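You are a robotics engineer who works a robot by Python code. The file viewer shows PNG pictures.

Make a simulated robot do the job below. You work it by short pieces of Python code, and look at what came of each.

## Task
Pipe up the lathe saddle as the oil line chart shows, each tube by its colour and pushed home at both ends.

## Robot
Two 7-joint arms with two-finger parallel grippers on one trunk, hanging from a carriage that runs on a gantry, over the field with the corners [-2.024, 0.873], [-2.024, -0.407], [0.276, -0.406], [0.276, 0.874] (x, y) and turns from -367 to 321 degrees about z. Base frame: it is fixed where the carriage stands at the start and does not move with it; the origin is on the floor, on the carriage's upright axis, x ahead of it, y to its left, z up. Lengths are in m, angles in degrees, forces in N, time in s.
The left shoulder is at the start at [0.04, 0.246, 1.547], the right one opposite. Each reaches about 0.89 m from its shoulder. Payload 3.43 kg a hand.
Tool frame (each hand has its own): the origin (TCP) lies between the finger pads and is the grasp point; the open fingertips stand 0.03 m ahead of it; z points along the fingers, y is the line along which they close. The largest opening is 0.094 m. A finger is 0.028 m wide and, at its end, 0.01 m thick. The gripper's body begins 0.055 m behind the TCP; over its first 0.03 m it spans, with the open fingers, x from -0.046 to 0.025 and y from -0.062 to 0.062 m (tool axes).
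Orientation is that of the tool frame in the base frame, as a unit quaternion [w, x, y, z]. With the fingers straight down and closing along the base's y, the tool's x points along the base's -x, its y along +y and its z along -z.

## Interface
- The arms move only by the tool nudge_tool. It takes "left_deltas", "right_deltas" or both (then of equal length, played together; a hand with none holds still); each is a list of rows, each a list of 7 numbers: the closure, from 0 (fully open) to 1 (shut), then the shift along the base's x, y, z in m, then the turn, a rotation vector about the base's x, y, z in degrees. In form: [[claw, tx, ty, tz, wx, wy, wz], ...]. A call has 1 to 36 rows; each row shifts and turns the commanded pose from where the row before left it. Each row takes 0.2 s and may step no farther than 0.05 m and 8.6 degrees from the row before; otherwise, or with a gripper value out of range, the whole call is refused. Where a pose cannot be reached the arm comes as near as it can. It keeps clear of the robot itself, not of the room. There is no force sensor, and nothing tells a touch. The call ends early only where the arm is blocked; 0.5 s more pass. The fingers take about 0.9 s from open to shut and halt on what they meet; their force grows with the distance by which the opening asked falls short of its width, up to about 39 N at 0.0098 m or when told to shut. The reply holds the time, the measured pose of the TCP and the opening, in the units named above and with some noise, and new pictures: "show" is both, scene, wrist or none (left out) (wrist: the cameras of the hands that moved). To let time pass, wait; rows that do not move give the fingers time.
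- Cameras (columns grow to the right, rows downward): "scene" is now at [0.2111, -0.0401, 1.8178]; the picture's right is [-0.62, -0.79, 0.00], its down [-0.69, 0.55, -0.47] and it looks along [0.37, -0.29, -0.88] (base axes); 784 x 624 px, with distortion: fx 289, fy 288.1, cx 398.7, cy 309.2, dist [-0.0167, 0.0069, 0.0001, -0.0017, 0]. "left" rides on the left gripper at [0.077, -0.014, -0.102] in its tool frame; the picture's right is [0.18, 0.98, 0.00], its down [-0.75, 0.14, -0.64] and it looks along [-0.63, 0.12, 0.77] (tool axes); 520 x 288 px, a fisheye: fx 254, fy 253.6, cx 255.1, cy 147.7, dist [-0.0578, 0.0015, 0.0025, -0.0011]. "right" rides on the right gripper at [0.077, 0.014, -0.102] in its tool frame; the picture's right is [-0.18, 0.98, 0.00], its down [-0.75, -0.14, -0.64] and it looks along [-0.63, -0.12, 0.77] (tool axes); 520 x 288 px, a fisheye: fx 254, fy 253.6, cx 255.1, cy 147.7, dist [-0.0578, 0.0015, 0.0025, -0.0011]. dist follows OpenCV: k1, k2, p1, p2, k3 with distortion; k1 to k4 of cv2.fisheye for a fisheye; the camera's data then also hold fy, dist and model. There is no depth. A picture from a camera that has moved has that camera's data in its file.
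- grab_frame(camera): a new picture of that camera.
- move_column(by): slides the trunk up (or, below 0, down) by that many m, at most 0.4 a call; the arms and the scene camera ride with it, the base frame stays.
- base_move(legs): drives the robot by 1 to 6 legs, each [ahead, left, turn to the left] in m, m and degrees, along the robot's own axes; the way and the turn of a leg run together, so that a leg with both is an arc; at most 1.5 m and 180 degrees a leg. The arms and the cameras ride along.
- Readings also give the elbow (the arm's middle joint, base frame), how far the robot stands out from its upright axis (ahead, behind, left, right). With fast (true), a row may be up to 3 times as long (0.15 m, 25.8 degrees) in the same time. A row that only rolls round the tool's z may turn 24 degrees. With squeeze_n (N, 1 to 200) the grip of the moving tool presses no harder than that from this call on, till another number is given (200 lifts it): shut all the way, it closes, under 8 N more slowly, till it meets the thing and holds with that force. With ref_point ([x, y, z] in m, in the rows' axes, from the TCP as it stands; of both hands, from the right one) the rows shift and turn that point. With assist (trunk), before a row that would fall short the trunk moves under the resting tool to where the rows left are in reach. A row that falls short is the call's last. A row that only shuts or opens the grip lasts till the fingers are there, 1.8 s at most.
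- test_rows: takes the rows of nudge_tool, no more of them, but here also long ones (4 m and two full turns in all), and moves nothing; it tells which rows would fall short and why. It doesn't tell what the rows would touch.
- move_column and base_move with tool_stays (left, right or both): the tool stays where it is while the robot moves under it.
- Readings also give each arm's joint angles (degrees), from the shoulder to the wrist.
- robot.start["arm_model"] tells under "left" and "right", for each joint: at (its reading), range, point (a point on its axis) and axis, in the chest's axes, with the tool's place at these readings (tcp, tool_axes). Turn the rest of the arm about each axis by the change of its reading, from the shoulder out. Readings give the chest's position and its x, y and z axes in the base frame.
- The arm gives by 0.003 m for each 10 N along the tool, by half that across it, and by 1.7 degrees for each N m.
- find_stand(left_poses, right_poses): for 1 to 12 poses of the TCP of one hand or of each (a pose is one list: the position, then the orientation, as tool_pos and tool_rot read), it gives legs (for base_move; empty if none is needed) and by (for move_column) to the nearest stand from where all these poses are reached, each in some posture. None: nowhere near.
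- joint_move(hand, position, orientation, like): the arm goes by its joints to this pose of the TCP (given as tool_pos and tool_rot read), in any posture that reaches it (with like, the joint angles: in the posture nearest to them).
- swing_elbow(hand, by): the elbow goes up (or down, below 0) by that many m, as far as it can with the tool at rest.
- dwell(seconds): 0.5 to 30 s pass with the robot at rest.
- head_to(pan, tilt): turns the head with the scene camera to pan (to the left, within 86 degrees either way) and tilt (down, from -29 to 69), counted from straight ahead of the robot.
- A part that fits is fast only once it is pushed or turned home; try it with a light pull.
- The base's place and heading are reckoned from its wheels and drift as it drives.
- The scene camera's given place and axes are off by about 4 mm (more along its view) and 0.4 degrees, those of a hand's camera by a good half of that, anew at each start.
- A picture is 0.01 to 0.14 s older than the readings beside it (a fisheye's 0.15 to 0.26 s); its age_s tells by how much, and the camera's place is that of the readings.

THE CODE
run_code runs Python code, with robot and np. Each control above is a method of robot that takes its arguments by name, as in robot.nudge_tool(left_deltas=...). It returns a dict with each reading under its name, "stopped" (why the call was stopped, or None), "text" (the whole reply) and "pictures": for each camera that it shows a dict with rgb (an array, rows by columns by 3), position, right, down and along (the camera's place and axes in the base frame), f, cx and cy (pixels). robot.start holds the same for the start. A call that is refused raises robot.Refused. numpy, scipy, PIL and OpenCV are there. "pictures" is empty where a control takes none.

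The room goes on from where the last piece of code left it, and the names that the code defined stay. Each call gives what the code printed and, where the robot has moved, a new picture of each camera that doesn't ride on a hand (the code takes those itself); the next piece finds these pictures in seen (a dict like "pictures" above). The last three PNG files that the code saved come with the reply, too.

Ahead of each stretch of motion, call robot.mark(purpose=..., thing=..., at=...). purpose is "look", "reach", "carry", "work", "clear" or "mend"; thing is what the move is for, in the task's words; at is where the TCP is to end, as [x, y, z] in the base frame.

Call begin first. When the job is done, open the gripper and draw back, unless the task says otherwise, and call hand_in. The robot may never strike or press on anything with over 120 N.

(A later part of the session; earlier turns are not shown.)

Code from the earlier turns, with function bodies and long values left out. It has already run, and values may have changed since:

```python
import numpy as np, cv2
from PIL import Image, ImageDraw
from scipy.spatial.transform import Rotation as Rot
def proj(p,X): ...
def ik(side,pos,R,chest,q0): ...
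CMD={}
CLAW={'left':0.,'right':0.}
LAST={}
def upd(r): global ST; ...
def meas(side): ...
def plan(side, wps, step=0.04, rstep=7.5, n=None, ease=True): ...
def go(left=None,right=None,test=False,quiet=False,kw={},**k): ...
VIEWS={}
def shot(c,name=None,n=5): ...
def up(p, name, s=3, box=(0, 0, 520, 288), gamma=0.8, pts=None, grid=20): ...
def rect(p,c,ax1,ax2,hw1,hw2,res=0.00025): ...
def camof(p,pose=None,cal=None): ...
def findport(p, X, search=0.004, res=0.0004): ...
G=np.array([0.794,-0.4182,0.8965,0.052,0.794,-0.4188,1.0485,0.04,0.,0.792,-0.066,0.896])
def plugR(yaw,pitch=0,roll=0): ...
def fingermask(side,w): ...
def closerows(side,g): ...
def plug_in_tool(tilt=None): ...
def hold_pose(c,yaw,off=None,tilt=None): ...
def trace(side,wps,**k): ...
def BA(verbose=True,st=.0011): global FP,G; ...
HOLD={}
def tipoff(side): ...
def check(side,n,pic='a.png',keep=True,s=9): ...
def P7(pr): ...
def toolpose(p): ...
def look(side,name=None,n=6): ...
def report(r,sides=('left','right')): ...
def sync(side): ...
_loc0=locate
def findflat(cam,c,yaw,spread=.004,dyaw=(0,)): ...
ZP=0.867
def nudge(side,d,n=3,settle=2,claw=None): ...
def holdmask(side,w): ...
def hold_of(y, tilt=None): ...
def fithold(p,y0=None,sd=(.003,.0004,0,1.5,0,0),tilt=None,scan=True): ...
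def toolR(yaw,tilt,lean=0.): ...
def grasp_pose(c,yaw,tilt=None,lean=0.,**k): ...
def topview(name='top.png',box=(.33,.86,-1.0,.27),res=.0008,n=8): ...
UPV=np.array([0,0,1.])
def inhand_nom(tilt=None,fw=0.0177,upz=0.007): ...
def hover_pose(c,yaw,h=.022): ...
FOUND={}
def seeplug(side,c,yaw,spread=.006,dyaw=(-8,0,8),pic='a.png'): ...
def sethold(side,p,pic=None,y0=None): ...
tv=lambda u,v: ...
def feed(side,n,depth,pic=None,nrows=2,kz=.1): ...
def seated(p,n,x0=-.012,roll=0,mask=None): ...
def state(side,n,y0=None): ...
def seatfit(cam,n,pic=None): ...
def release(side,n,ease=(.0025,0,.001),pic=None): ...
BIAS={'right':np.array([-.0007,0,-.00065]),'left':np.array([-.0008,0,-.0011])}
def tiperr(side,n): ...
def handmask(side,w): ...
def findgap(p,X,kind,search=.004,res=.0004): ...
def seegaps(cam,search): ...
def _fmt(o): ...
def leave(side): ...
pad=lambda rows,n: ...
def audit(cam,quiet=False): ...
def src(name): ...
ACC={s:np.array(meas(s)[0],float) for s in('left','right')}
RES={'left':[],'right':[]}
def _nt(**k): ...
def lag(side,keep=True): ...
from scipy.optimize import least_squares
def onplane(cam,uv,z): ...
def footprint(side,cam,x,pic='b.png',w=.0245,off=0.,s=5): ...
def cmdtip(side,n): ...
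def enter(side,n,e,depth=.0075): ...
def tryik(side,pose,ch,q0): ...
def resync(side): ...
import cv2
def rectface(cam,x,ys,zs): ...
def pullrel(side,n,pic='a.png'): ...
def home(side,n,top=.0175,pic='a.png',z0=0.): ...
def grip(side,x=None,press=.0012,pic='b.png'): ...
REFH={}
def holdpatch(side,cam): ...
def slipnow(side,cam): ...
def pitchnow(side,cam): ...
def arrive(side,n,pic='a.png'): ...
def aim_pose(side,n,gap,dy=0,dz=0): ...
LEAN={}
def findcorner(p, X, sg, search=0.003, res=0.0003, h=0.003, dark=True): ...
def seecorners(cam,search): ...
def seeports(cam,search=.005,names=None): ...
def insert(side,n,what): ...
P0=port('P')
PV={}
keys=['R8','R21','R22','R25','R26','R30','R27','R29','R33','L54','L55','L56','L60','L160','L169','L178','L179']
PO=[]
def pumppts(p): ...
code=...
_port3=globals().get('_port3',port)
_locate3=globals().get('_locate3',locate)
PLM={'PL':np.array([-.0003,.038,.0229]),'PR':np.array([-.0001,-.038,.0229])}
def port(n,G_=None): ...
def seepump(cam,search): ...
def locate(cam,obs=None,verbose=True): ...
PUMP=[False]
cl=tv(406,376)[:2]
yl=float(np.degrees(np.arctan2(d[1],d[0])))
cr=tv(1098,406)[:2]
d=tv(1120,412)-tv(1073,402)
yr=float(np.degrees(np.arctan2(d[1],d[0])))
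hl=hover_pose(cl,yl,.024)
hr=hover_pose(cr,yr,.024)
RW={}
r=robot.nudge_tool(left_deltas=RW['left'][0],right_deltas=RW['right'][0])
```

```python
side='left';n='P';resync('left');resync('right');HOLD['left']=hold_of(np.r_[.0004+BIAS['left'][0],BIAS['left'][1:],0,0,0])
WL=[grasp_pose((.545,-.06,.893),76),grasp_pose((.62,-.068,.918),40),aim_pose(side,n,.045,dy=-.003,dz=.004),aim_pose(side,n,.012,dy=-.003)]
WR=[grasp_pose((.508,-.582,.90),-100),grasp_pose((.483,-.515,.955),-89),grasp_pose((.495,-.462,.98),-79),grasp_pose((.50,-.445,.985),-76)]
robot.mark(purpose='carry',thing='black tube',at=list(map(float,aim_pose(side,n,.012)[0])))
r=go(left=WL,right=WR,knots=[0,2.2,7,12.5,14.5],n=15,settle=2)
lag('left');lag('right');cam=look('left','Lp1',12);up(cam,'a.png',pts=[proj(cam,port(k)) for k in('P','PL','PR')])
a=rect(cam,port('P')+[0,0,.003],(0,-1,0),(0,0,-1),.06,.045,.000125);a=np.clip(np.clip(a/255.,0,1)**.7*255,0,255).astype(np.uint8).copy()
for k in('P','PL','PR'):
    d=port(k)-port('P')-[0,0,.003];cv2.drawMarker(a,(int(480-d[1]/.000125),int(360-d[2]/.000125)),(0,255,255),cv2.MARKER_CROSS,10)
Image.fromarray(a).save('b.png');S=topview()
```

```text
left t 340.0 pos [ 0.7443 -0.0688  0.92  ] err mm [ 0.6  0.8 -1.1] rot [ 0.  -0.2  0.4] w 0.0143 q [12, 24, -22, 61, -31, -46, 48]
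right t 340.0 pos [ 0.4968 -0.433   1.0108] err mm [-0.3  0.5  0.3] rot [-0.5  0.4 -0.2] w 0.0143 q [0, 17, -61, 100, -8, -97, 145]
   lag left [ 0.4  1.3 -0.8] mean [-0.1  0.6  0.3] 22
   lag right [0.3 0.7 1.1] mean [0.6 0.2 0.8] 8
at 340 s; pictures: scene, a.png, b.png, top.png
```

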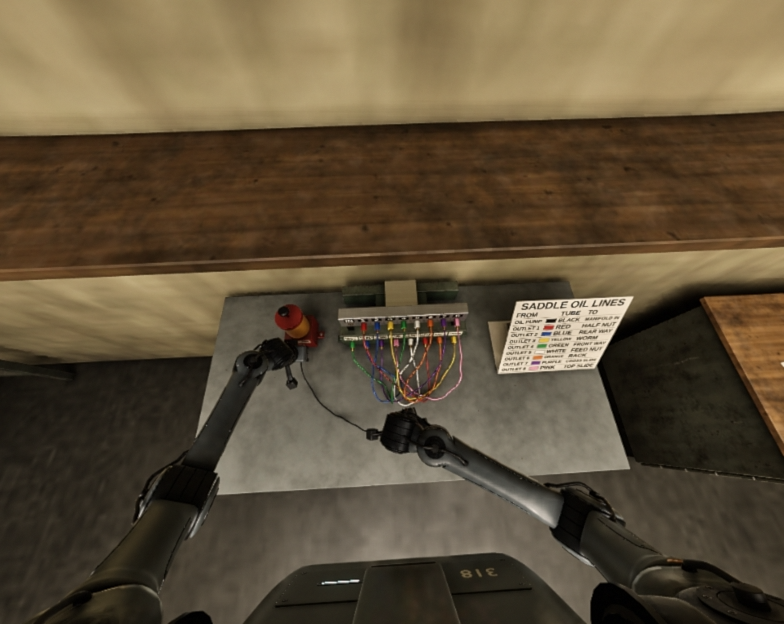

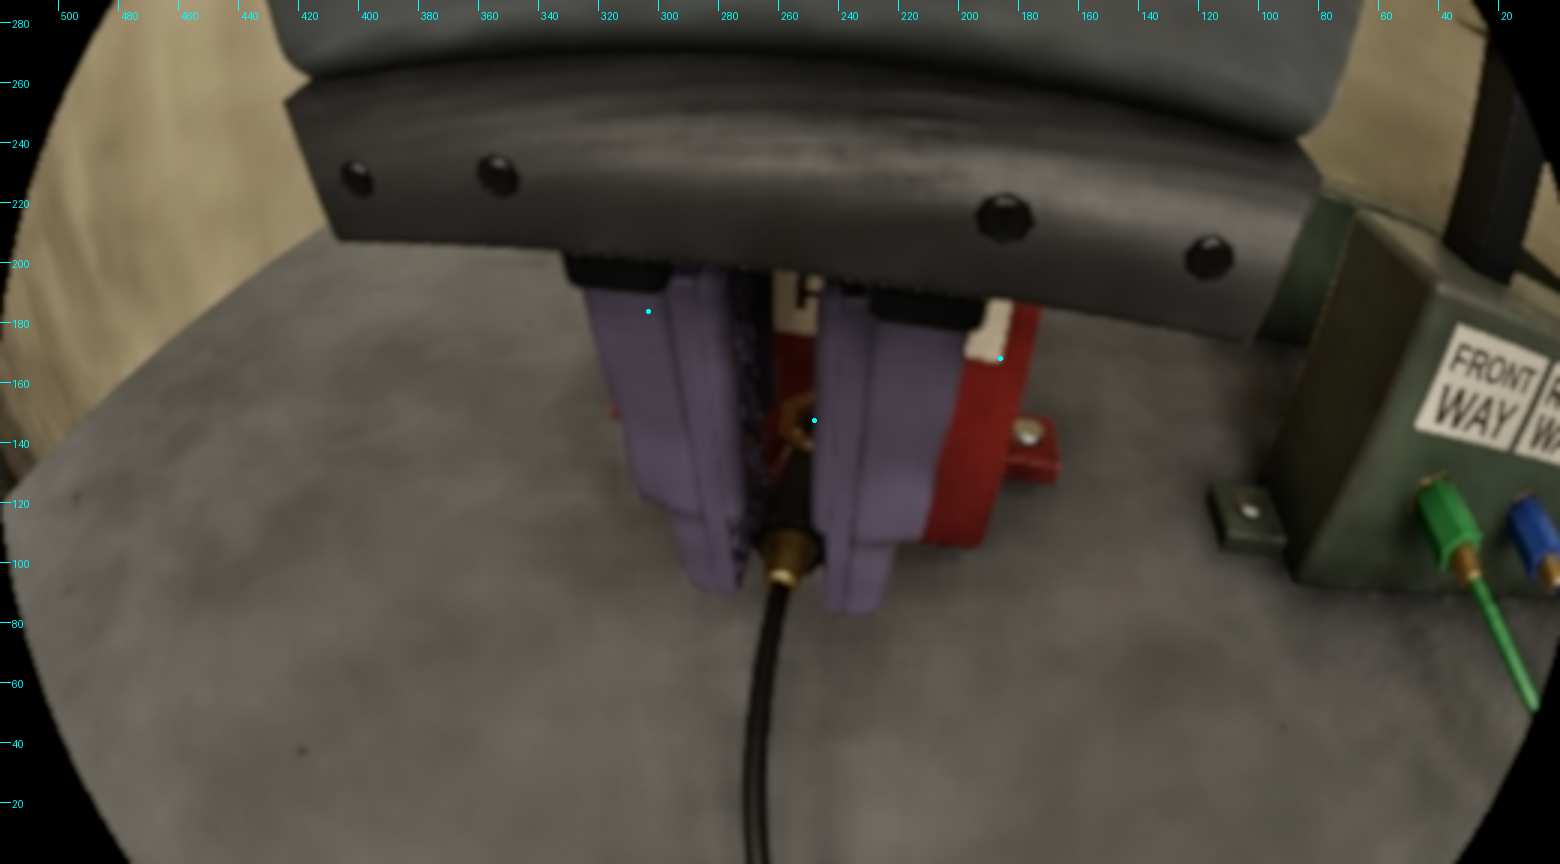

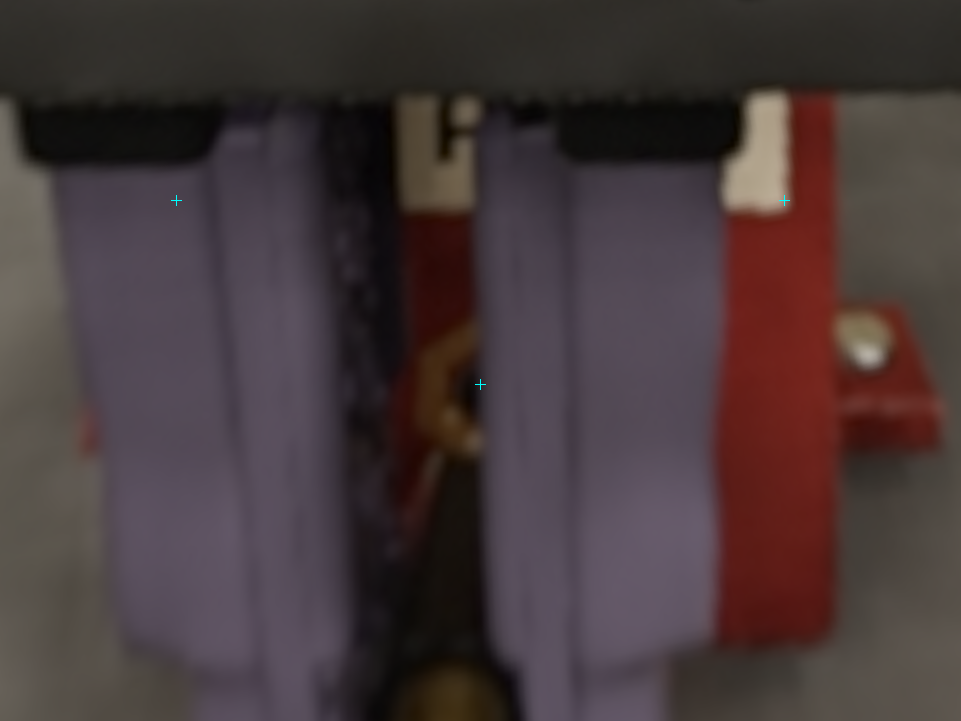

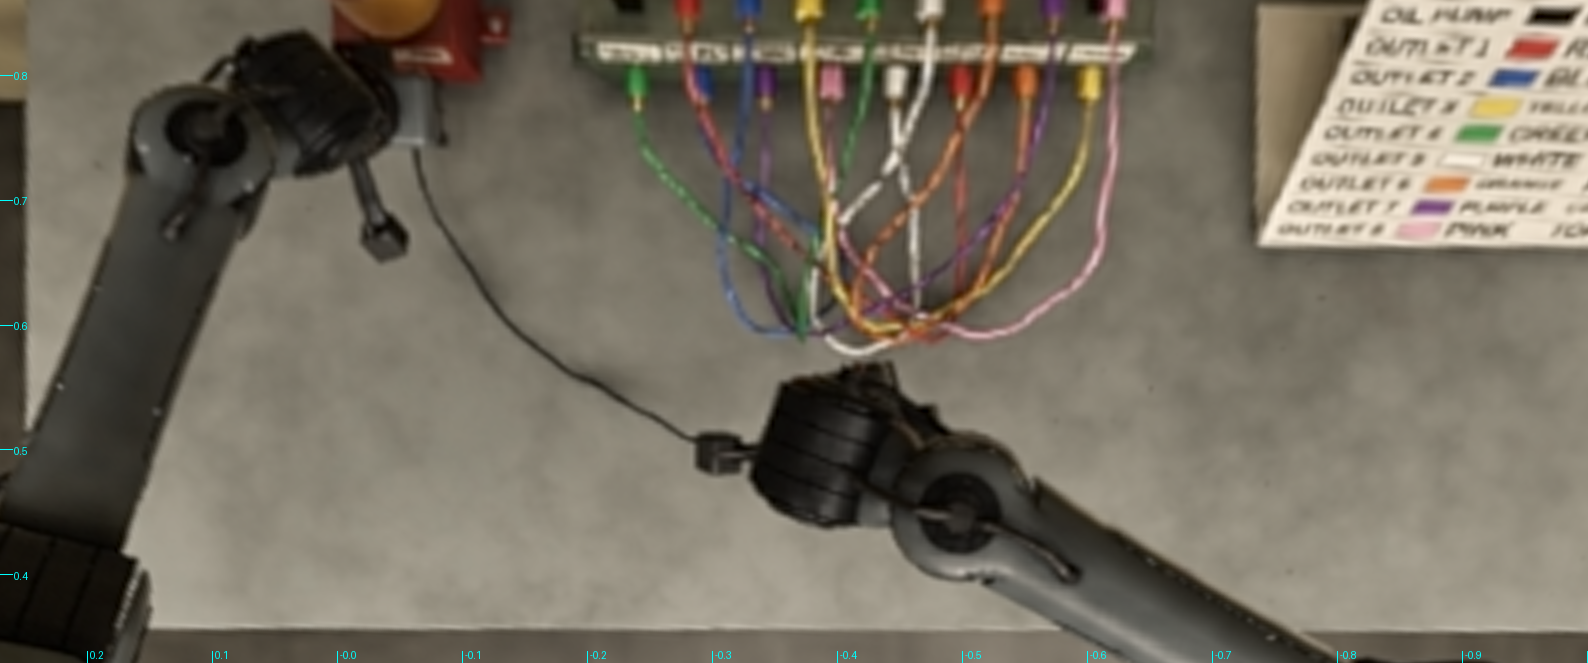

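```python
PLM['PR'][2]=PLM['PL'][2]=.0227
T=[]
for k in range(6):
    p=shot('left',None,4);T.append(toolpose(p))
print(np.round([t[0] for t in T],4))
pose=(np.mean([t[0] for t in T],0)+[-.0003,.0003,.0003],Rot.from_matrix([t[1] for t in T]).mean().as_matrix())
c=camof(VIEWS['Lp1'],pose)
Y,u,s=findcorner(c,port('PR'),-1,search=.003,dark=False);print('PR',np.round((Y-port('PR'))*1000,2),s)
Yg,ug,sg=findgap(c,port('G0'),'G',search=.004);print('G0',np.round((Yg-port('G0'))*1000,2),sg)
Yc,uc,sc=findcorner(c,port('G0')+[0,.048,0],1,search=.004,dark=False);print('label0 left',np.round((Yc-port('G0'))*1000,2),sc)
for k in['R21','R30','L55','L102']:
    c2=camof(VIEWS[k],VIEWS[k]['tp']);print(k,np.round((findcorner(c2,port('G0')+[0,.048,0],1,search=.004,dark=False)[0]-port('G0'))*1000,2))
print(src('toolpose'))
```

```text
[[ 0.7433 -0.0688  0.9204]
 [ 0.7433 -0.0688  0.9204]
 [ 0.7433 -0.0688  0.9204]
 [ 0.7433 -0.0688  0.9204]
 [ 0.7433 -0.0688  0.9204]
 [ 0.7433 -0.0688  0.9204]]
PR [ 0.    0.27 -0.67] 0.9903388023376465
G0 [ 0.   -0.76  0.27] 0.9894930720329285
label0 left [ 0.   47.11  0.33] 0.9890466332435608
R21 [ 0.   44.11  6.6 ]
R30 [ 0.   52.89 -3.33]
L55 [ 0.   44.53 -4.31]
L102 [ 0.   48.72 -0.27]
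('lib4.py', "def toolpose(p):\n    # best tool pose for a picture: mean of the tool reading and the one implied by the camera reading\n    t0,M0=NOM[p['cam']]; Rc=Rof(p).T@M0; tc=p['position']-Rc@t0\n    t,R=p['tool']; Rm=Rot.from_matrix(np.array([R,Rc])).mean().as_matrix()\n    return (t+tc)/2,Rm\n")
at 340 s; pictures: none, as the robot has not moved
```

```python
code='''
def port(n,G_=None):
    if n in PLM: return _port3('P',G_)+PLM[n]
    if n=='Q0': return _port3('G0',G_)+[0,.0479,0]
    return _port3(n,G_)
def seepump(cam,search):
    m=handmask(cam['cam'],cam['w']);out=[]
    for n,sg in(('PR',-1),('Q0',1)):
        X=port(n);Y,u,s=findcorner(cam,X,sg,search=search,dark=False,h=.0025 if n=='PR' else .003)
        if s>.93: out.append((n,u,1.01 if n=='PR' else .9))
    return out
'''
open('lib28.py','w').write(code);exec(code)
c=camof(VIEWS['Lp1'],pose);c['tp']=pose
o=[('Q0',uc,.9),('G0',ug,.9)];p2,_=_loc0(c,o,True);c2=camof(VIEWS['Lp1'],p2)
Y,u,s=findcorner(c2,port('PR'),-1,search=.003,dark=False,h=.0025);print('PR',np.round((Y-port('PR'))*1000,2),s)
G[10:12]+=(Y-port('PR'))[1:];print(port('P'));PUMP[0]=True
cam=arrive('left','P');print(np.round(cmdtip('left','P')*1000,1))
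```

```text
locate [('Q0', 0.9), ('G0', 0.9)] d [ 0.2  0.5 -0.4] [0.01 0.   0.01] res max 0.09
PR [ 0.    0.79 -0.93] 0.989929735660553
[ 0.7862 -0.0657  0.8936]
 [pump] d [-0.4  1.   0.1] res 0.1 L190 tip-port mm [-12.   -2.1   0.1] axis yaw/pitch [0.5 0.2] w 0.0143
hold fw/left mm [1.  0.1] yaw 0.7 fit 5.6 | with pitch: fw 0.2 pitch -2.8
tip-port [-11.5  -2.1   0.1]
[-11.3  -3.5   1. ]
at 340 s; pictures: a.png
```

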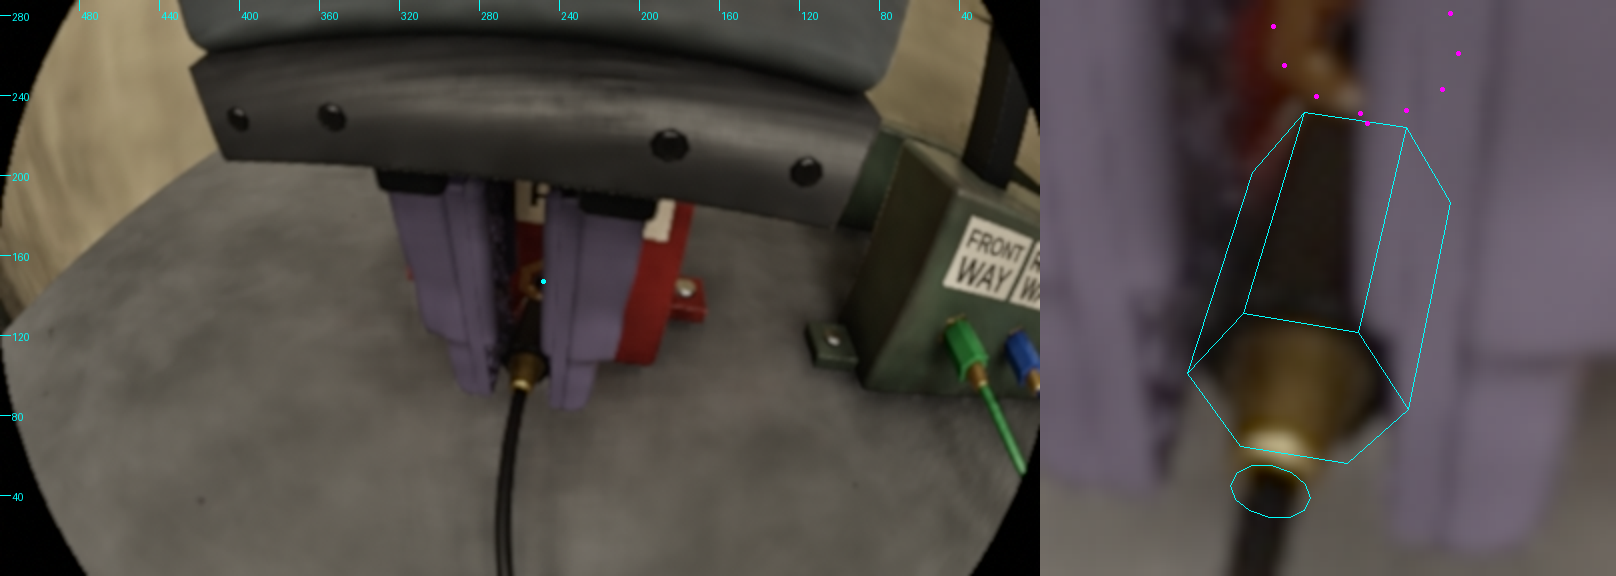

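```python
ims=[]
for k in['L132','L180','R141','L170']:
    c=camof(VIEWS[k],VIEWS[k]['tp']);a=rect(c,np.array([.83,port('P')[1],1.0]),(1,0,0),(0,0,-1),.09,.13,.0005);a=np.clip(a,0,255).astype(np.uint8).copy()
    for xx in(.78,.79,.80,.81,.82,.83,.84,.85,.86,.87,.88): cv2.line(a,(int(180+(xx-.83)/.0005),285),(int(180+(xx-.83)/.0005),300),(0,255,255) if xx!=.80 else (255,0,255))
    d=np.array([.83,port('P')[1]])-c['position'][:2];print(k,'cos',round(d[1]/np.linalg.norm(d),3),np.round(c['position'],3));ims.append(a)
Image.fromarray(np.hstack(ims)).save('b.png')
```

```text
L132 cos 0.864 [ 0.664 -0.35   1.144]
L180 cos 0.889 [ 0.662 -0.391  1.146]
R141 cos 0.789 [ 0.66  -0.284  1.15 ]
L170 cos 0.911 [ 0.665 -0.43   1.147]
at 340 s; pictures: b.png
```

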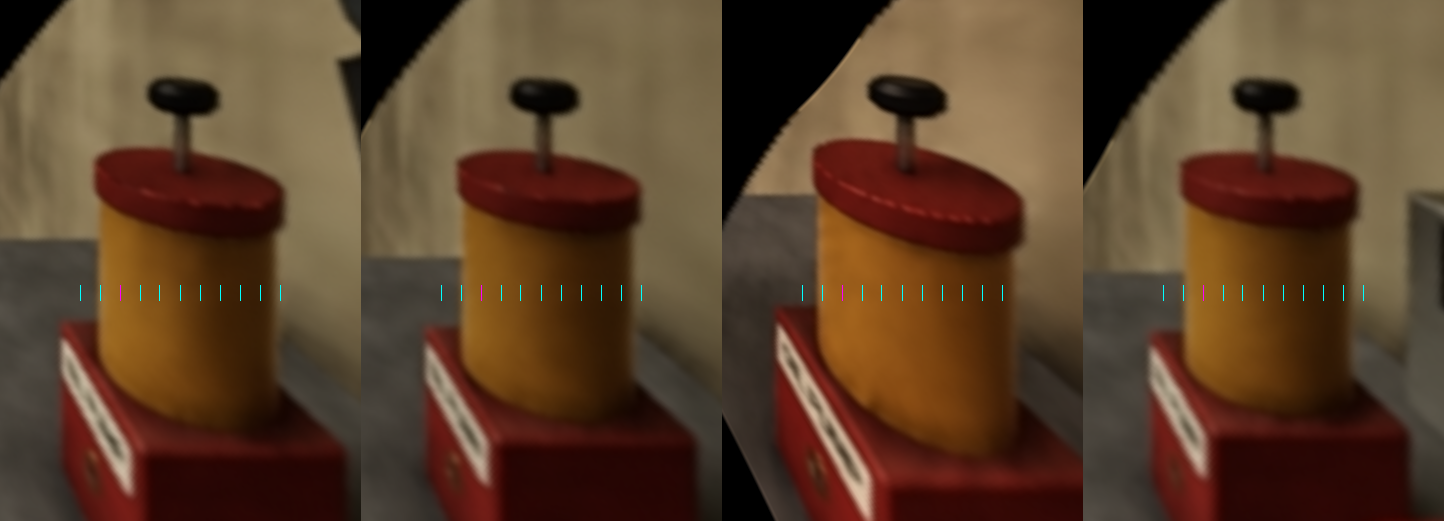

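```python
fr=[robot.grab_frame(camera='scene') for _ in range(10)]
sc=fr[0]['pictures']['scene'] if 'pictures' in fr[0] else fr[0]
im=np.mean([np.asarray((f['pictures']['scene'] if 'pictures' in f else f)['rgb'],float) for f in fr],0)
def projs(p,X):
    X=np.atleast_2d(X)-p['position'];R=np.array([p['right'],p['down'],p['along']]);Y=X@R.T
    K=np.array([[p['f'],0,p['cx']],[0,p.get('fy',p['f']),p['cy']],[0,0,1.]]);return cv2.projectPoints(Y,np.zeros(3),np.zeros(3),K,np.array(p['dist'],float))[0][:,0]
print(sc['position'])
outs=[]
for s in('left','right'):
    t,R=meas(s);c0=projs(sc,t+R@[0,0,-.07])[0];k=11;h=32;u0,v0=int(c0[0]-h),int(c0[1]-h)
    a=cv2.resize(np.clip(im[v0:v0+2*h,u0:u0+2*h]/255,0,1)**.5*255,None,fx=k,fy=k,interpolation=cv2.INTER_CUBIC).clip(0,255).astype(np.uint8).copy()
    for z,col in((-.055,(0,255,255)),(-.085,(255,0,255))):
        q=(projs(sc,[t+R@[x_,y_,z] for x_,y_ in[(-.046,-.062),(-.046,.062),(.025,.062),(.025,-.062)]])-[u0,v0]+.5)*k
        cv2.polylines(a,[q.astype(np.int32)],True,col,1)
    outs.append(a)
Image.fromarray(np.hstack(outs)).save('b.png')
```

```text
[ 0.4814 -0.388   1.8534]
at 340 s; pictures: b.png
```

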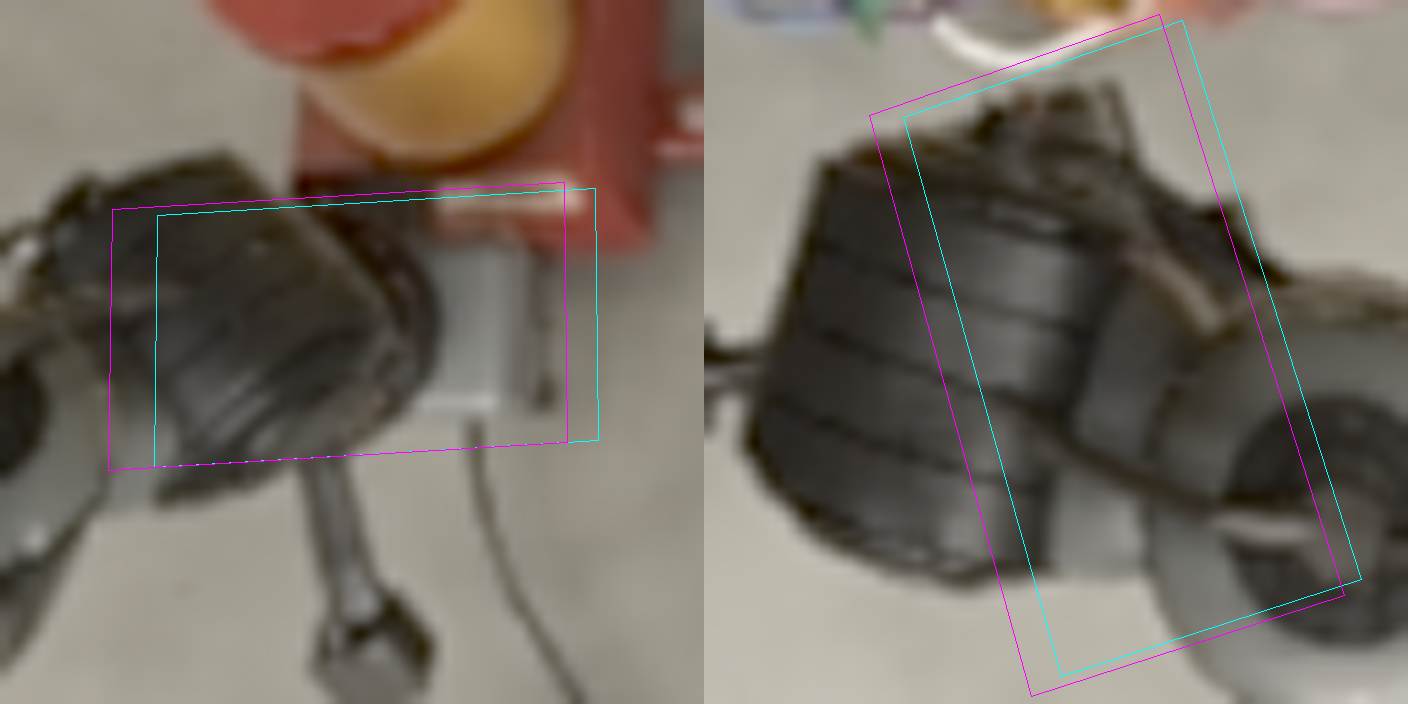

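```python
side='left';n='P';LEAN['P']=-30
ps=[]
for ln,gp,dy in((-10,.0095,-.0014),(-20,.0075,-.0007),(-30,.0055,0)):
    LEAN['P']=ln;ps.append(aim_pose(side,n,gp,dy=dy))
go(left=ps+[aim_pose(side,n,-.021,dz=.004)],test=True)
robot.mark(purpose='carry',thing='black tube',at=list(map(float,ps[-1][0])))
r=go(left=ps,rstep=6,settle=2);lag('left')
cam=look('left');up(cam,'b.png',pts=[proj(cam,port(k)) for k in('P','PR','Q0')])
cam=arrive(side,n);print(np.round(cmdtip(side,n)*1000,1))
```

```text
6 rows: every row is in reach
left t 342.1 pos [ 0.7516 -0.0526  0.9182] err mm [ 2.  -0.1  1.6] rot [ 0.1 -0.1 -0.1] w 0.0143 q [33, 22, -8, 12, -55, -15, 32]
   lag left [1.7 1.9 1. ] mean [-0.1  0.6  0.3] 23
 [pump] d [-1.3  1.  -0.6] res 0.3 L191 tip-port mm [-4.8  1.   0.5] axis yaw/pitch [0.1 0.1] w 0.0143
hold fw/left mm [2. 0.] yaw 0.1 fit 6.5 | with pitch: fw -0.1 pitch -6.5
tip-port [-3.8  1.   0.5]
[-4.2 -1.5  1. ]
at 342 s; pictures: scene, b.png, a.png
```

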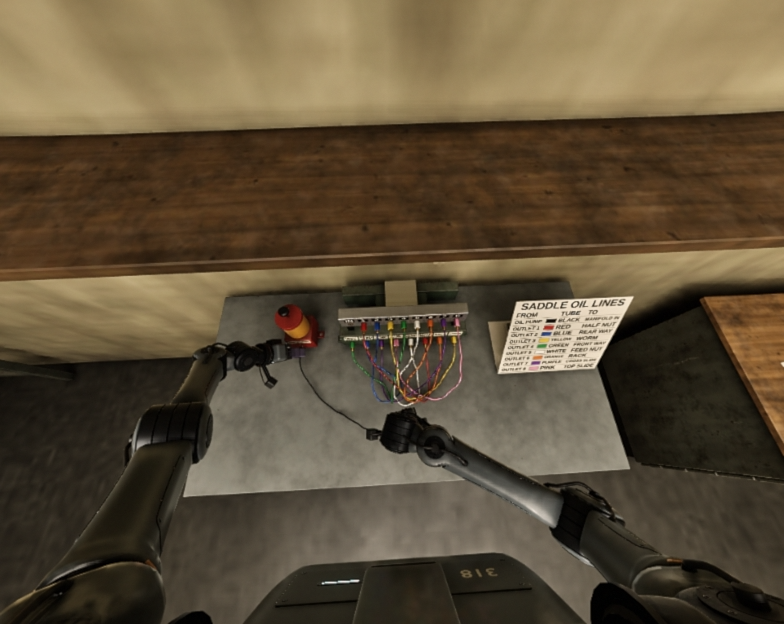

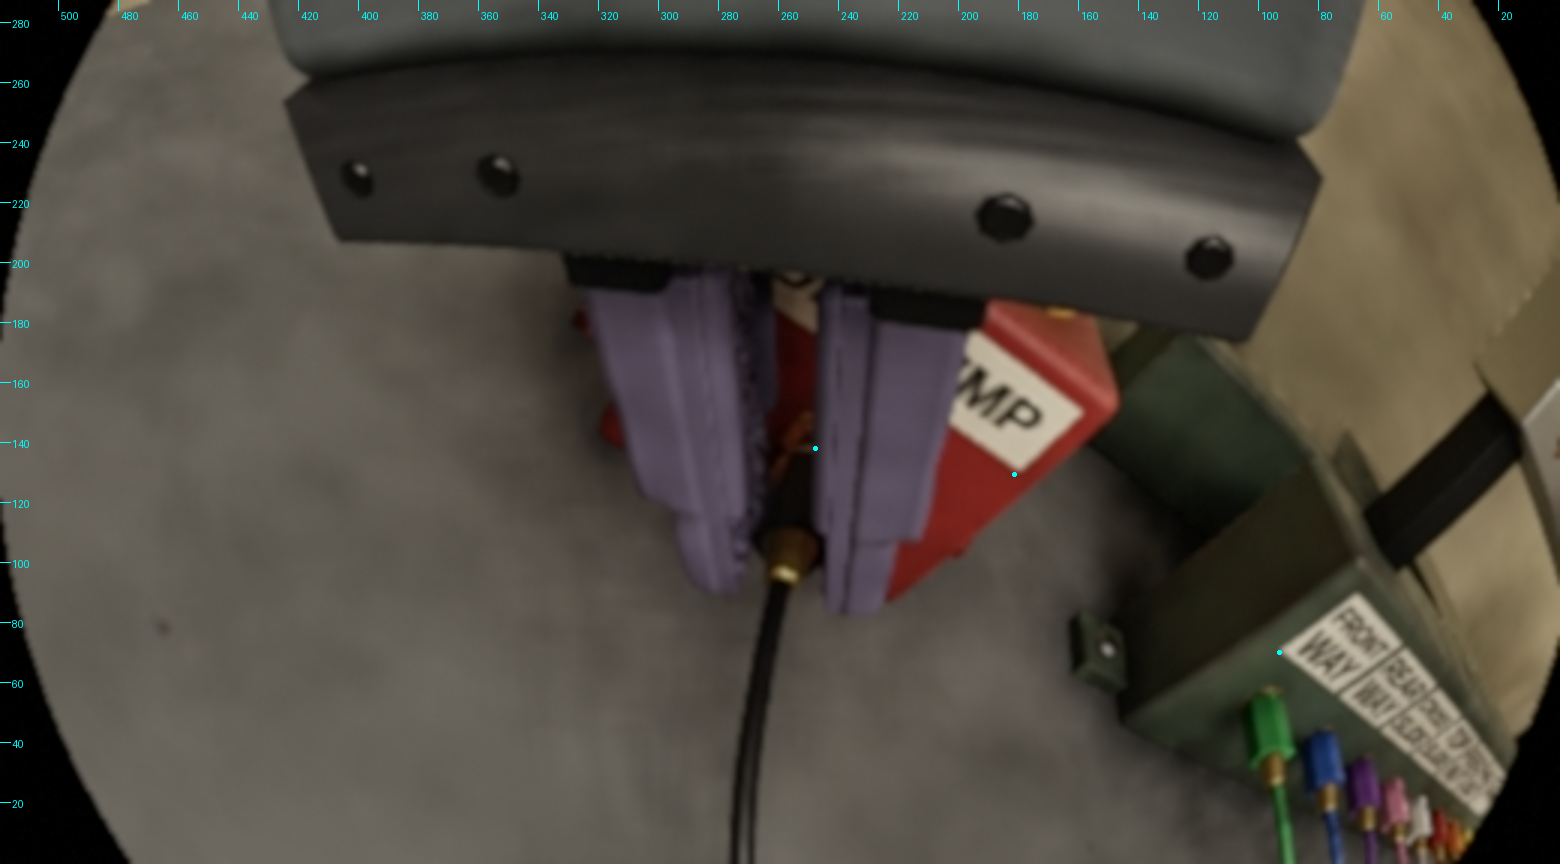

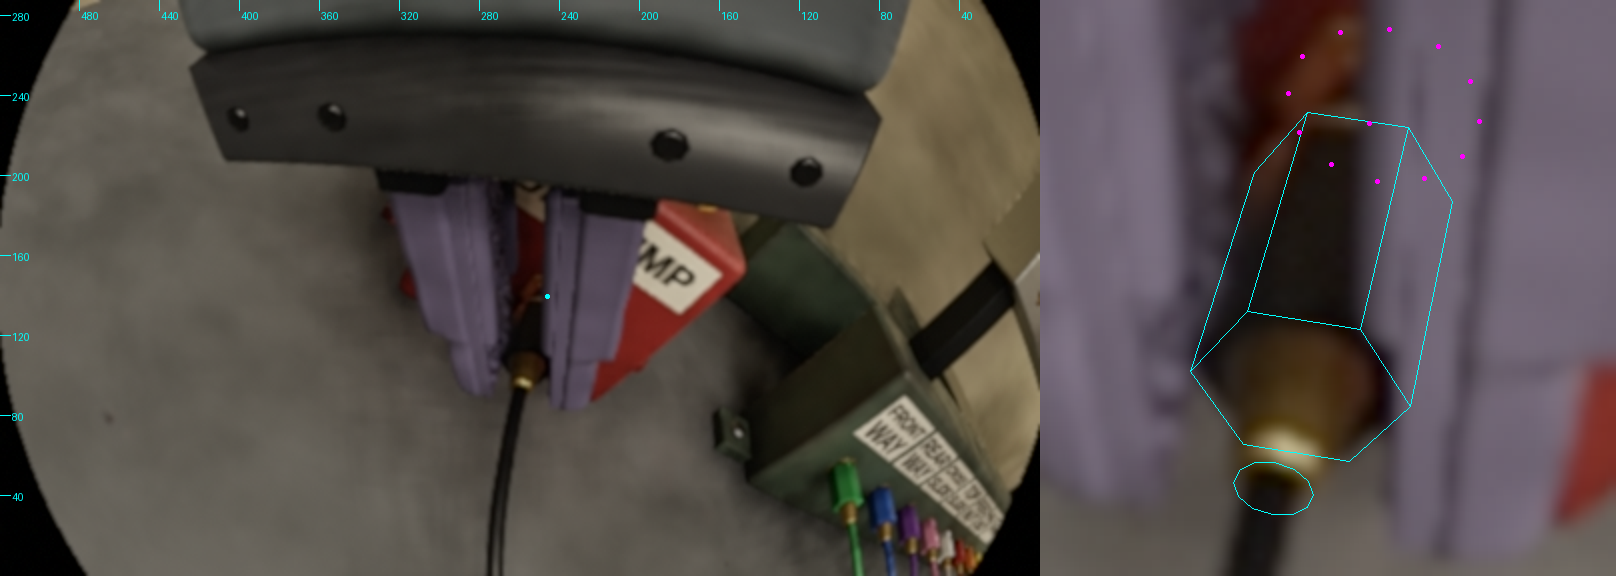

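```python
p=shot('left','Lp2',16);p['tp']=toolpose(p)
A=np.asarray(VIEWS['Lp1']['rgb'],np.float32);B=np.asarray(p['rgb'],np.float32)
def shift(u,h=8):
    k=8;cut=lambda a,h:cv2.resize(cv2.getRectSubPix(a,(2*h+1,2*h+1),(float(u[0]),float(u[1]))),None,fx=k,fy=k,interpolation=cv2.INTER_CUBIC)
    s=cv2.matchTemplate(cut(B,h+4),cut(A,h),cv2.TM_CCOEFF_NORMED);i,j=np.unravel_index(np.argmax(s),s.shape);return np.round((np.array([j,i])-(s.shape[0]-1)/2)/k,2),round(float(s[i,j]),2)
for nm,u in[('ferrule',(258,99)),('screw1',(185,215)),('screw2',(353,229)),('fingerR top',(222,186)),('fingerL top',(303,196)),('fingerR tip',(240,88))]: print(nm,shift(u))
VP={};VO=[]
for k in['Lp1','Lp2','R21','R30','R27','L55','L54','L60','L169','L178','L179','L188']:
    v=VIEWS[k];tp=v['tp'] if 'tp' in v else toolpose(v)
    if k in('Lp1','Lp2'): tp=toolpose(v)
    c=camof(v,tp);m=handmask(c['cam'],c['w']);VP[k]=tp
    def vis(X,h=.004):
        if (X-c['position'])@c['along']<0: return False
        uv=np.round(proj(c,[X+[0,a,b] for a in(-h,h) for b in(-h,h)])).astype(int)
        return uv.min()>=2 and uv[:,0].max()<=517 and uv[:,1].max()<=285 and m[uv[:,1],uv[:,0]].all() and np.hypot(*(uv-[255,148]).T).max()<262
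    for nm,sg in(('PL',1),('PR',-1),('Q0',1)):
        if vis(port(nm),.002 if nm=='PR' else .004):
            Y,u,s=findcorner(c,port(nm),sg,search=.0035,dark=False,h=.0025)
            if s>.96: VO.append((k,nm,u))
    for i in range(7):
        X=port('G%d'%i);d=X-c['position']
        if d[0]>.42*np.linalg.norm(d) and vis(X,.006):
            Y,u,s=findgap(c,X,'G',search=.004)
            if s>.95: VO.append((k,'G%d'%i,u))
    print(k,[o[1] for o in VO if o[0]==k])
ks=list(VP)
def unp(x,i,k): return (VP[k][0]+x[5+6*i:8+6*i],Rot.from_rotvec(x[8+6*i:11+6*i]).as_matrix()@VP[k][1])
def f(x):
    pts={'PL':x[:3]+[-.0003,x[3],.0227],'PR':x[:3]+[-.0001,-x[3],.0227],'Q0':port('Q0')+[0,x[4],0]};r=[[(x[3]-.038)/.0002,x[4]/.0005]]
    for i,k in enumerate(ks):
        c=camof(VIEWS[k],unp(x,i,k));r+= [x[5+6*i:8+6*i]/.0007,x[8+6*i:11+6*i]/np.radians(.2)]
        r+=[(np.ravel(proj(c,pts[nm] if nm in pts else port(nm)))-u)/.25 for kk,nm,u in VO if kk==k]
    return np.concatenate(r)
s=least_squares(f,np.r_[port('P'),.038,0,np.zeros(6*len(ks))],x_scale=.001,loss='soft_l1',f_scale=2)
cov=np.linalg.inv(s.jac.T@s.jac);print('P',np.round(s.x[:5],5),'sd mm',np.round(np.sqrt(np.diag(cov))[:5]*1000,2),'rms',np.round(np.std(s.fun),2))
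for i,k in enumerate(ks): print(k,np.round(s.x[5+6*i:8+6*i]*1000,1),np.round(np.degrees(s.x[8+6*i:11+6*i]),2))
BS=s
```

```text
ferrule (array([-1.12,  0.62]), 0.96)
screw1 (array([-0.25,  0.12]), 0.95)
screw2 (array([-0.62, -0.12]), 0.85)
fingerR top (array([0.12, 0.12]), 0.98)
fingerL top (array([-0.12, -0.12]), 0.99)
fingerR tip (array([-0.75,  0.62]), 0.66)
Lp1 ['Q0', 'G0']
Lp2 ['PR', 'Q0', 'G0']
R21 ['PL', 'PR', 'G3', 'G4', 'G5', 'G6']
R30 ['PR', 'G1', 'G2', 'G3', 'G4']
R27 ['PR', 'G1', 'G2', 'G3', 'G4']
L55 ['PL', 'PR', 'G1', 'G2', 'G3']
L54 ['PL', 'PR', 'G1', 'G2', 'G3', 'G4']
L60 ['PR']
L169 ['PL']
L178 ['PL']
L179 ['PL']
L188 ['PL']
P [ 0.7861 -0.0662  0.8944  0.0381 -0.0001] sd mm [0.41 0.37 0.3  0.14 0.31] rms 0.36
Lp1 [-0.   0.2 -0.2] [-0.01  0.01 -0.  ]
Lp2 [-0.1 -0.2 -0.3] [ 0.22  0.01 -0.03]
R21 [-0.8  0.2  0.1] [-0.04 -0.    0.17]
R30 [-0.5  0.   0. ] [-0.04  0.    0.13]
R27 [-0.6  0.4 -0.1] [-0.1   0.01  0.1 ]
L55 [ 0.2 -0.  -0.1] [-0.01  0.   -0.12]
L54 [ 0.3 -0.1 -0.1] [-0.03 -0.01 -0.07]
L60 [ 0.1 -0.8 -0.8] [-0.    0.13 -0.12]
L169 [-0.  -0.3 -0.5] [-0.01  0.13 -0.07]
L178 [ 0.1 -0.   0.3] [ 0.04 -0.1  -0.03]
L179 [0.1 0.  0.5] [ 0.08 -0.15 -0.02]
L188 [-0.2  0.  -0.5] [-0.02  0.17  0.02]
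at 342 s; pictures: none, as the robot has not moved
```

```python
c=camof(VIEWS['Lp1'],VP['Lp1']);VO.append(('Lp1','PR',findcorner(c,port('PR'),-1,search=.003,dark=False,h=.0025)[1]))
s=least_squares(f,BS.x,x_scale=.001,loss='soft_l1',f_scale=2)
cov=np.linalg.inv(s.jac.T@s.jac);print('P',np.round(s.x[:5],5),'sd mm',np.round(np.sqrt(np.diag(cov))[:5]*1000,2),'rms',np.round(np.std(s.fun),2))
for i,k in enumerate(ks[:2]): print(k,np.round(s.x[5+6*i:8+6*i]*1000,1),np.round(np.degrees(s.x[8+6*i:11+6*i]),2))
G[9:12]=s.x[:3];PLM['PR'][1]=-s.x[3];PLM['PL'][1]=s.x[3]
_sp=seepump
def seepump(cam,search):
    o=_sp(cam,search);Y,u,sc=findgap(cam,port('G0'),'G',search=search)
    return o+([('G0',u,.9)] if sc>.95 else [])
HOLD['left']=hold_of(np.r_[.0008+BIAS['left'][0],BIAS['left'][1:],0,0,0])
cam,e=check('left','P',pic='a.png',keep=False);print(np.round(cmdtip(side,n)*1000,1))
REFH['left']=(np.asarray(cam['rgb'],np.float32),*holdpatch('left',cam))
for dd in(.012,.018,.024,.03): print(dd,robot.test_rows(left_deltas=[[1.,dd/3,0.001,0.0015,0,0,0]]*3)['text'])
```

```text
P [ 0.7861 -0.0662  0.8943  0.0381 -0.0001] sd mm [0.4  0.32 0.28 0.14 0.31] rms 0.39
Lp1 [0.3 0.4 0.4] [ 0.16 -0.02 -0.1 ]
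Lp2 [-0.2 -0.2 -0.4] [ 0.18  0.02 -0.01]
 [pump] d [-0.5 -0.2 -0.4] res 0.2 L192 tip-port mm [-4.1  0.4 -0. ] axis yaw/pitch [0.1 0.1] w 0.0143
[-5.3 -0.9  0.2]
0.012 every row is in reach
0.018 every row is in reach
0.024 every row is in reach
0.03 every row is in reach
at 342 s; pictures: scene, a.png
```

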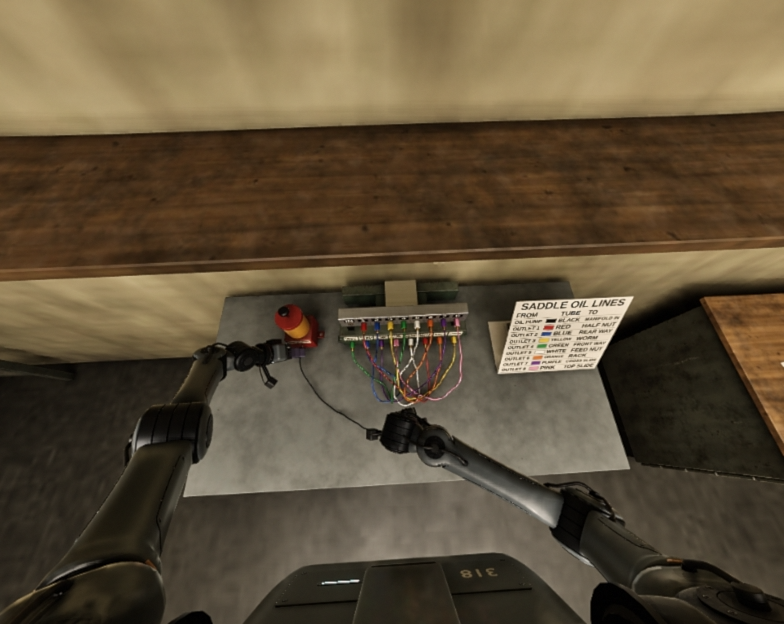

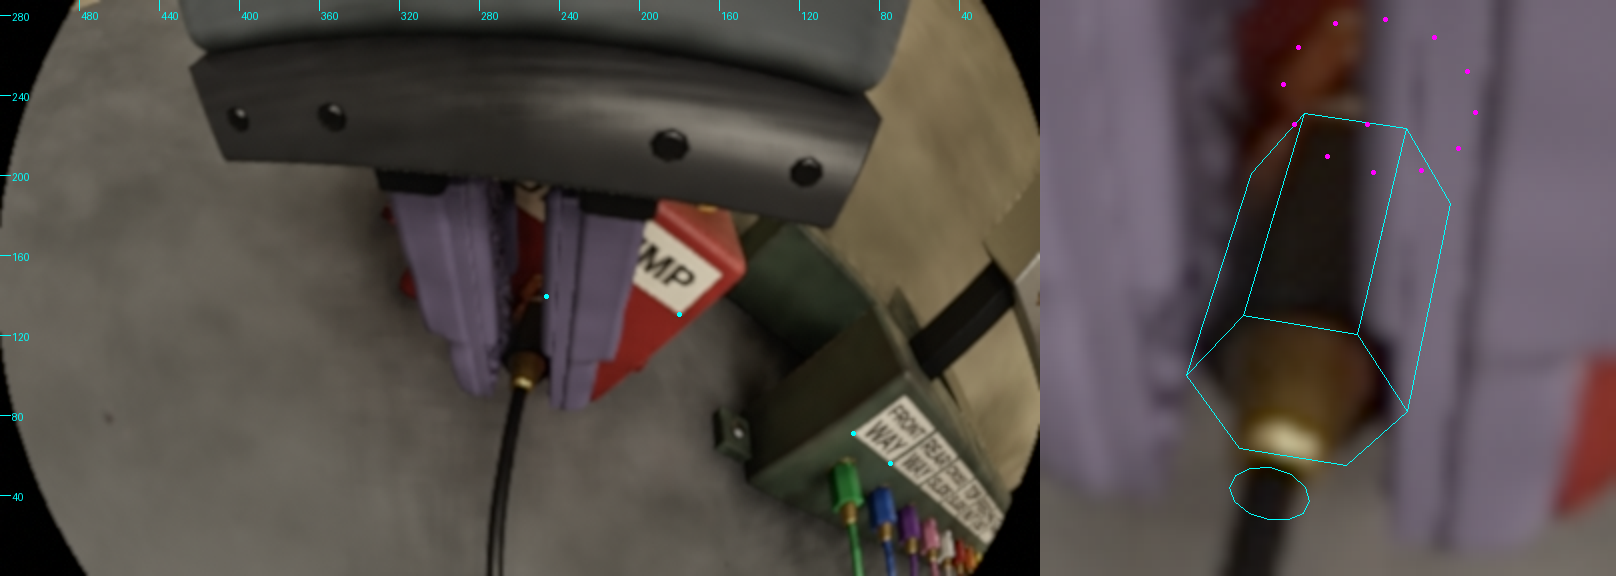

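```python
robot.mark(purpose='work',thing='black tube into oil pump',at=list(map(float,aim_pose(side,n,-.008)[0])))
nudge(side,np.array([.004,-.0007,-.0003]),n=2,settle=2)
cam,e=check(side,n,pic='a.png',keep=False);print(np.round(cmdtip(side,n)*1000,1),slipnow(side,cam),LAST['left_joint angles'])
```

```text
[pump] d [-0.3  0.  -0.2] res 0.2 L193 tip-port mm [-1.4 -0.5  0.3] axis yaw/pitch [0.1 0.3] w 0.0143
[-1.2 -1.6 -0. ] (0.0, 0.9879356026649475) [34.7, 21.0, -4.8, 8.3, -53.7, -17.2, 27.1]
at 343 s; pictures: scene, a.png
```

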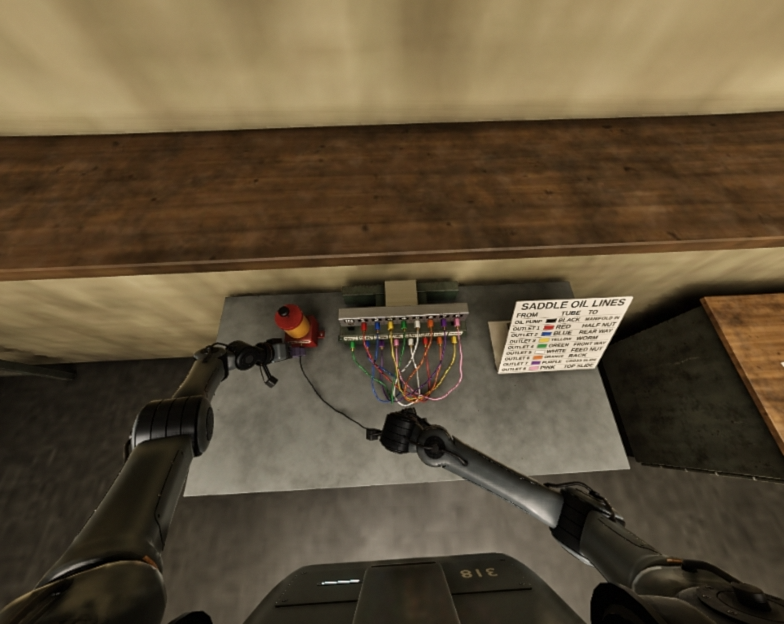

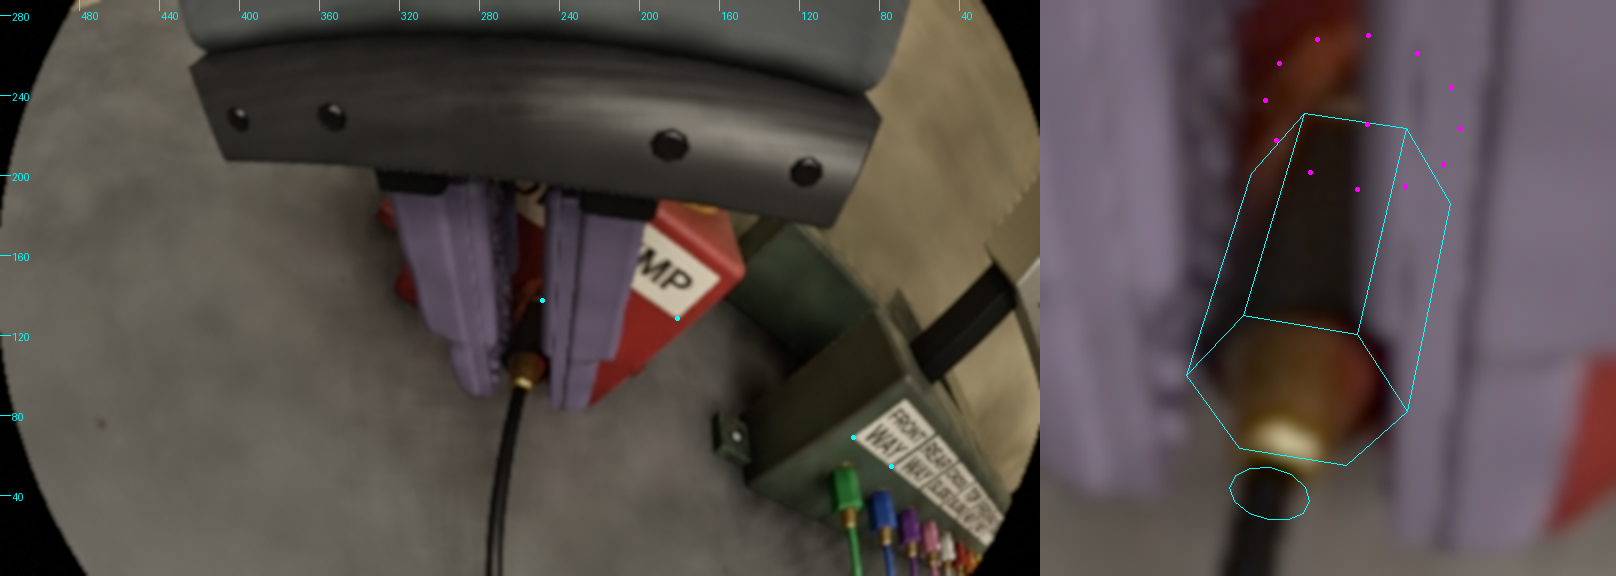

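```python
ch=np.array(LAST['chest position']);q=np.array(LAST['left_joint angles']);t,R=meas('left');print(ch)
for dz in(0,-.02,-.04):
    for dx in(0,.005,.01,.015,.022):
        o=ik('left',t+[dx,0,0],R,ch+[0,0,dz],q);print(dz,dx,np.round(o[0]),round(float(o[1]),3))
for dd in(.04,.06,.09): print(dd,robot.test_rows(left_deltas=[[1.,dd/3,0.,0.,0,0,0]]*3)['text'])
```

```text
[ 0.2605 -0.3845  1.5863]
0 0 [ 29.  19.  11.  18. -52. -31.  21.] 0.004
0 0.005 [ 28.  16.  24.  20. -48. -41.  11.] 0.009
0 0.01 [ 28.  15.  29.  19. -45. -44.   6.] 0.003
0 0.015 [ 29.  14.  33.  19. -42. -47.   1.] 0.011
0 0.022 [ 30.  12.  39.  19. -36. -51.  -7.] 0.011
-0.02 0 [ 26.  27. -20.  32. -57. -10.  51.] 0.001
-0.02 0.005 [ 29.  27. -24.  30. -56.  -7.  52.] 0.001
-0.02 0.01 [ 30.  25. -21.  26. -57.  -9.  48.] 0.004
-0.02 0.015 [ 29.  20.   4.  22. -56. -28.  30.] 0.001
-0.02 0.022 [ 30.  18.  15.  20. -53. -36.  21.] 0.01
-0.04 0 [ 24.  31. -24.  43. -57.  -9.  60.] 0.001
-0.04 0.005 [ 24.  28. -17.  40. -59. -14.  54.] 0.001
-0.04 0.01 [ 25.  28. -17.  37. -59. -14.  53.] 0.003
-0.04 0.015 [ 27.  27. -16.  35. -59. -15.  51.] 0.001
-0.04 0.022 [ 30.  26. -18.  31. -59. -13.  51.] 0.003
0.04 every row is in reach
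0.06 left hand would fall short: row 3 (row 3: the arm is stretched; short by 0.015 m and 0.0 degrees; the last pose is in reach with the trunk moved by -0.1 m; with assist the robot looks for a place from which the rows are in reach)
0.09 left hand would fall short: row 2, 3 (row 2: the arm is stretched; short by 0.015 m and 0.0 degrees; the last pose is in reach with the trunk moved by -0.15 m; with assist the robot looks for a place from which the rows are in reach)
at 343 s; pictures: scene
```

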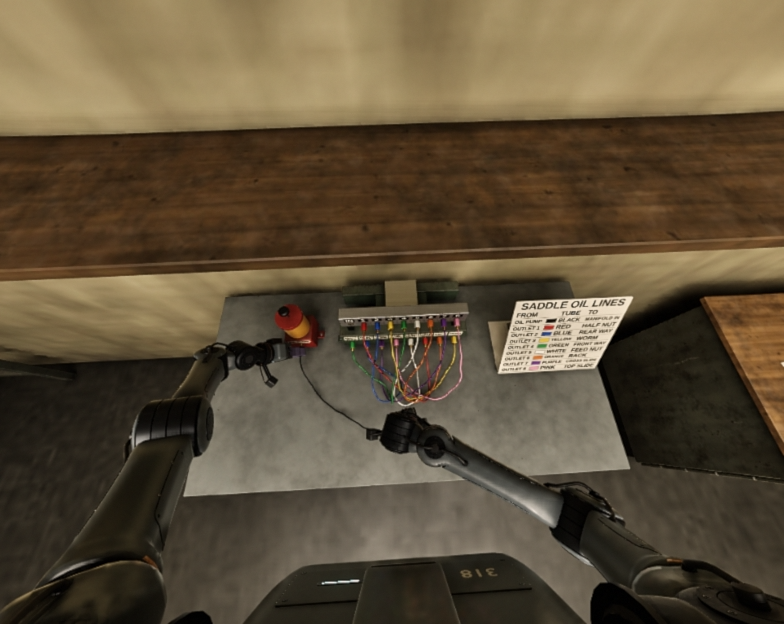

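```python
robot.mark(purpose='carry',thing='black tube',at=list(map(float,aim_pose(side,n,.004)[0])))
nudge(side,np.array([-.003,0,0]),n=1,settle=0)
r=robot.move_column(by=-.04,tool_stays='left');upd(r);print(r['stopped'],LAST['left_joint angles'],LAST['chest position'])
for s_ in('left','right'):
    ACC[s_]=np.array(meas(s_)[0],float);RES[s_]=[np.zeros(3)];sync(s_)
cam,e=check(side,n,pic='a.png',keep=False);print(np.round(cmdtip(side,n)*1000,1),slipnow(side,cam))
```

```text
None [20.4, 24.0, -1.2, 40.3, -61.8, -25.2, 45.7] [0.2612, -0.3839, 1.5486]
 [pump] d [-0.6  0.3 -0.5] res 0.3 L194 tip-port mm [-3.6 -0.9  0.5] axis yaw/pitch [0. 0.] w 0.0143
[-3.2 -1.4  0.2] (-0.00022779566911168672, 0.9925576448440552)
at 345 s; pictures: scene, a.png
```

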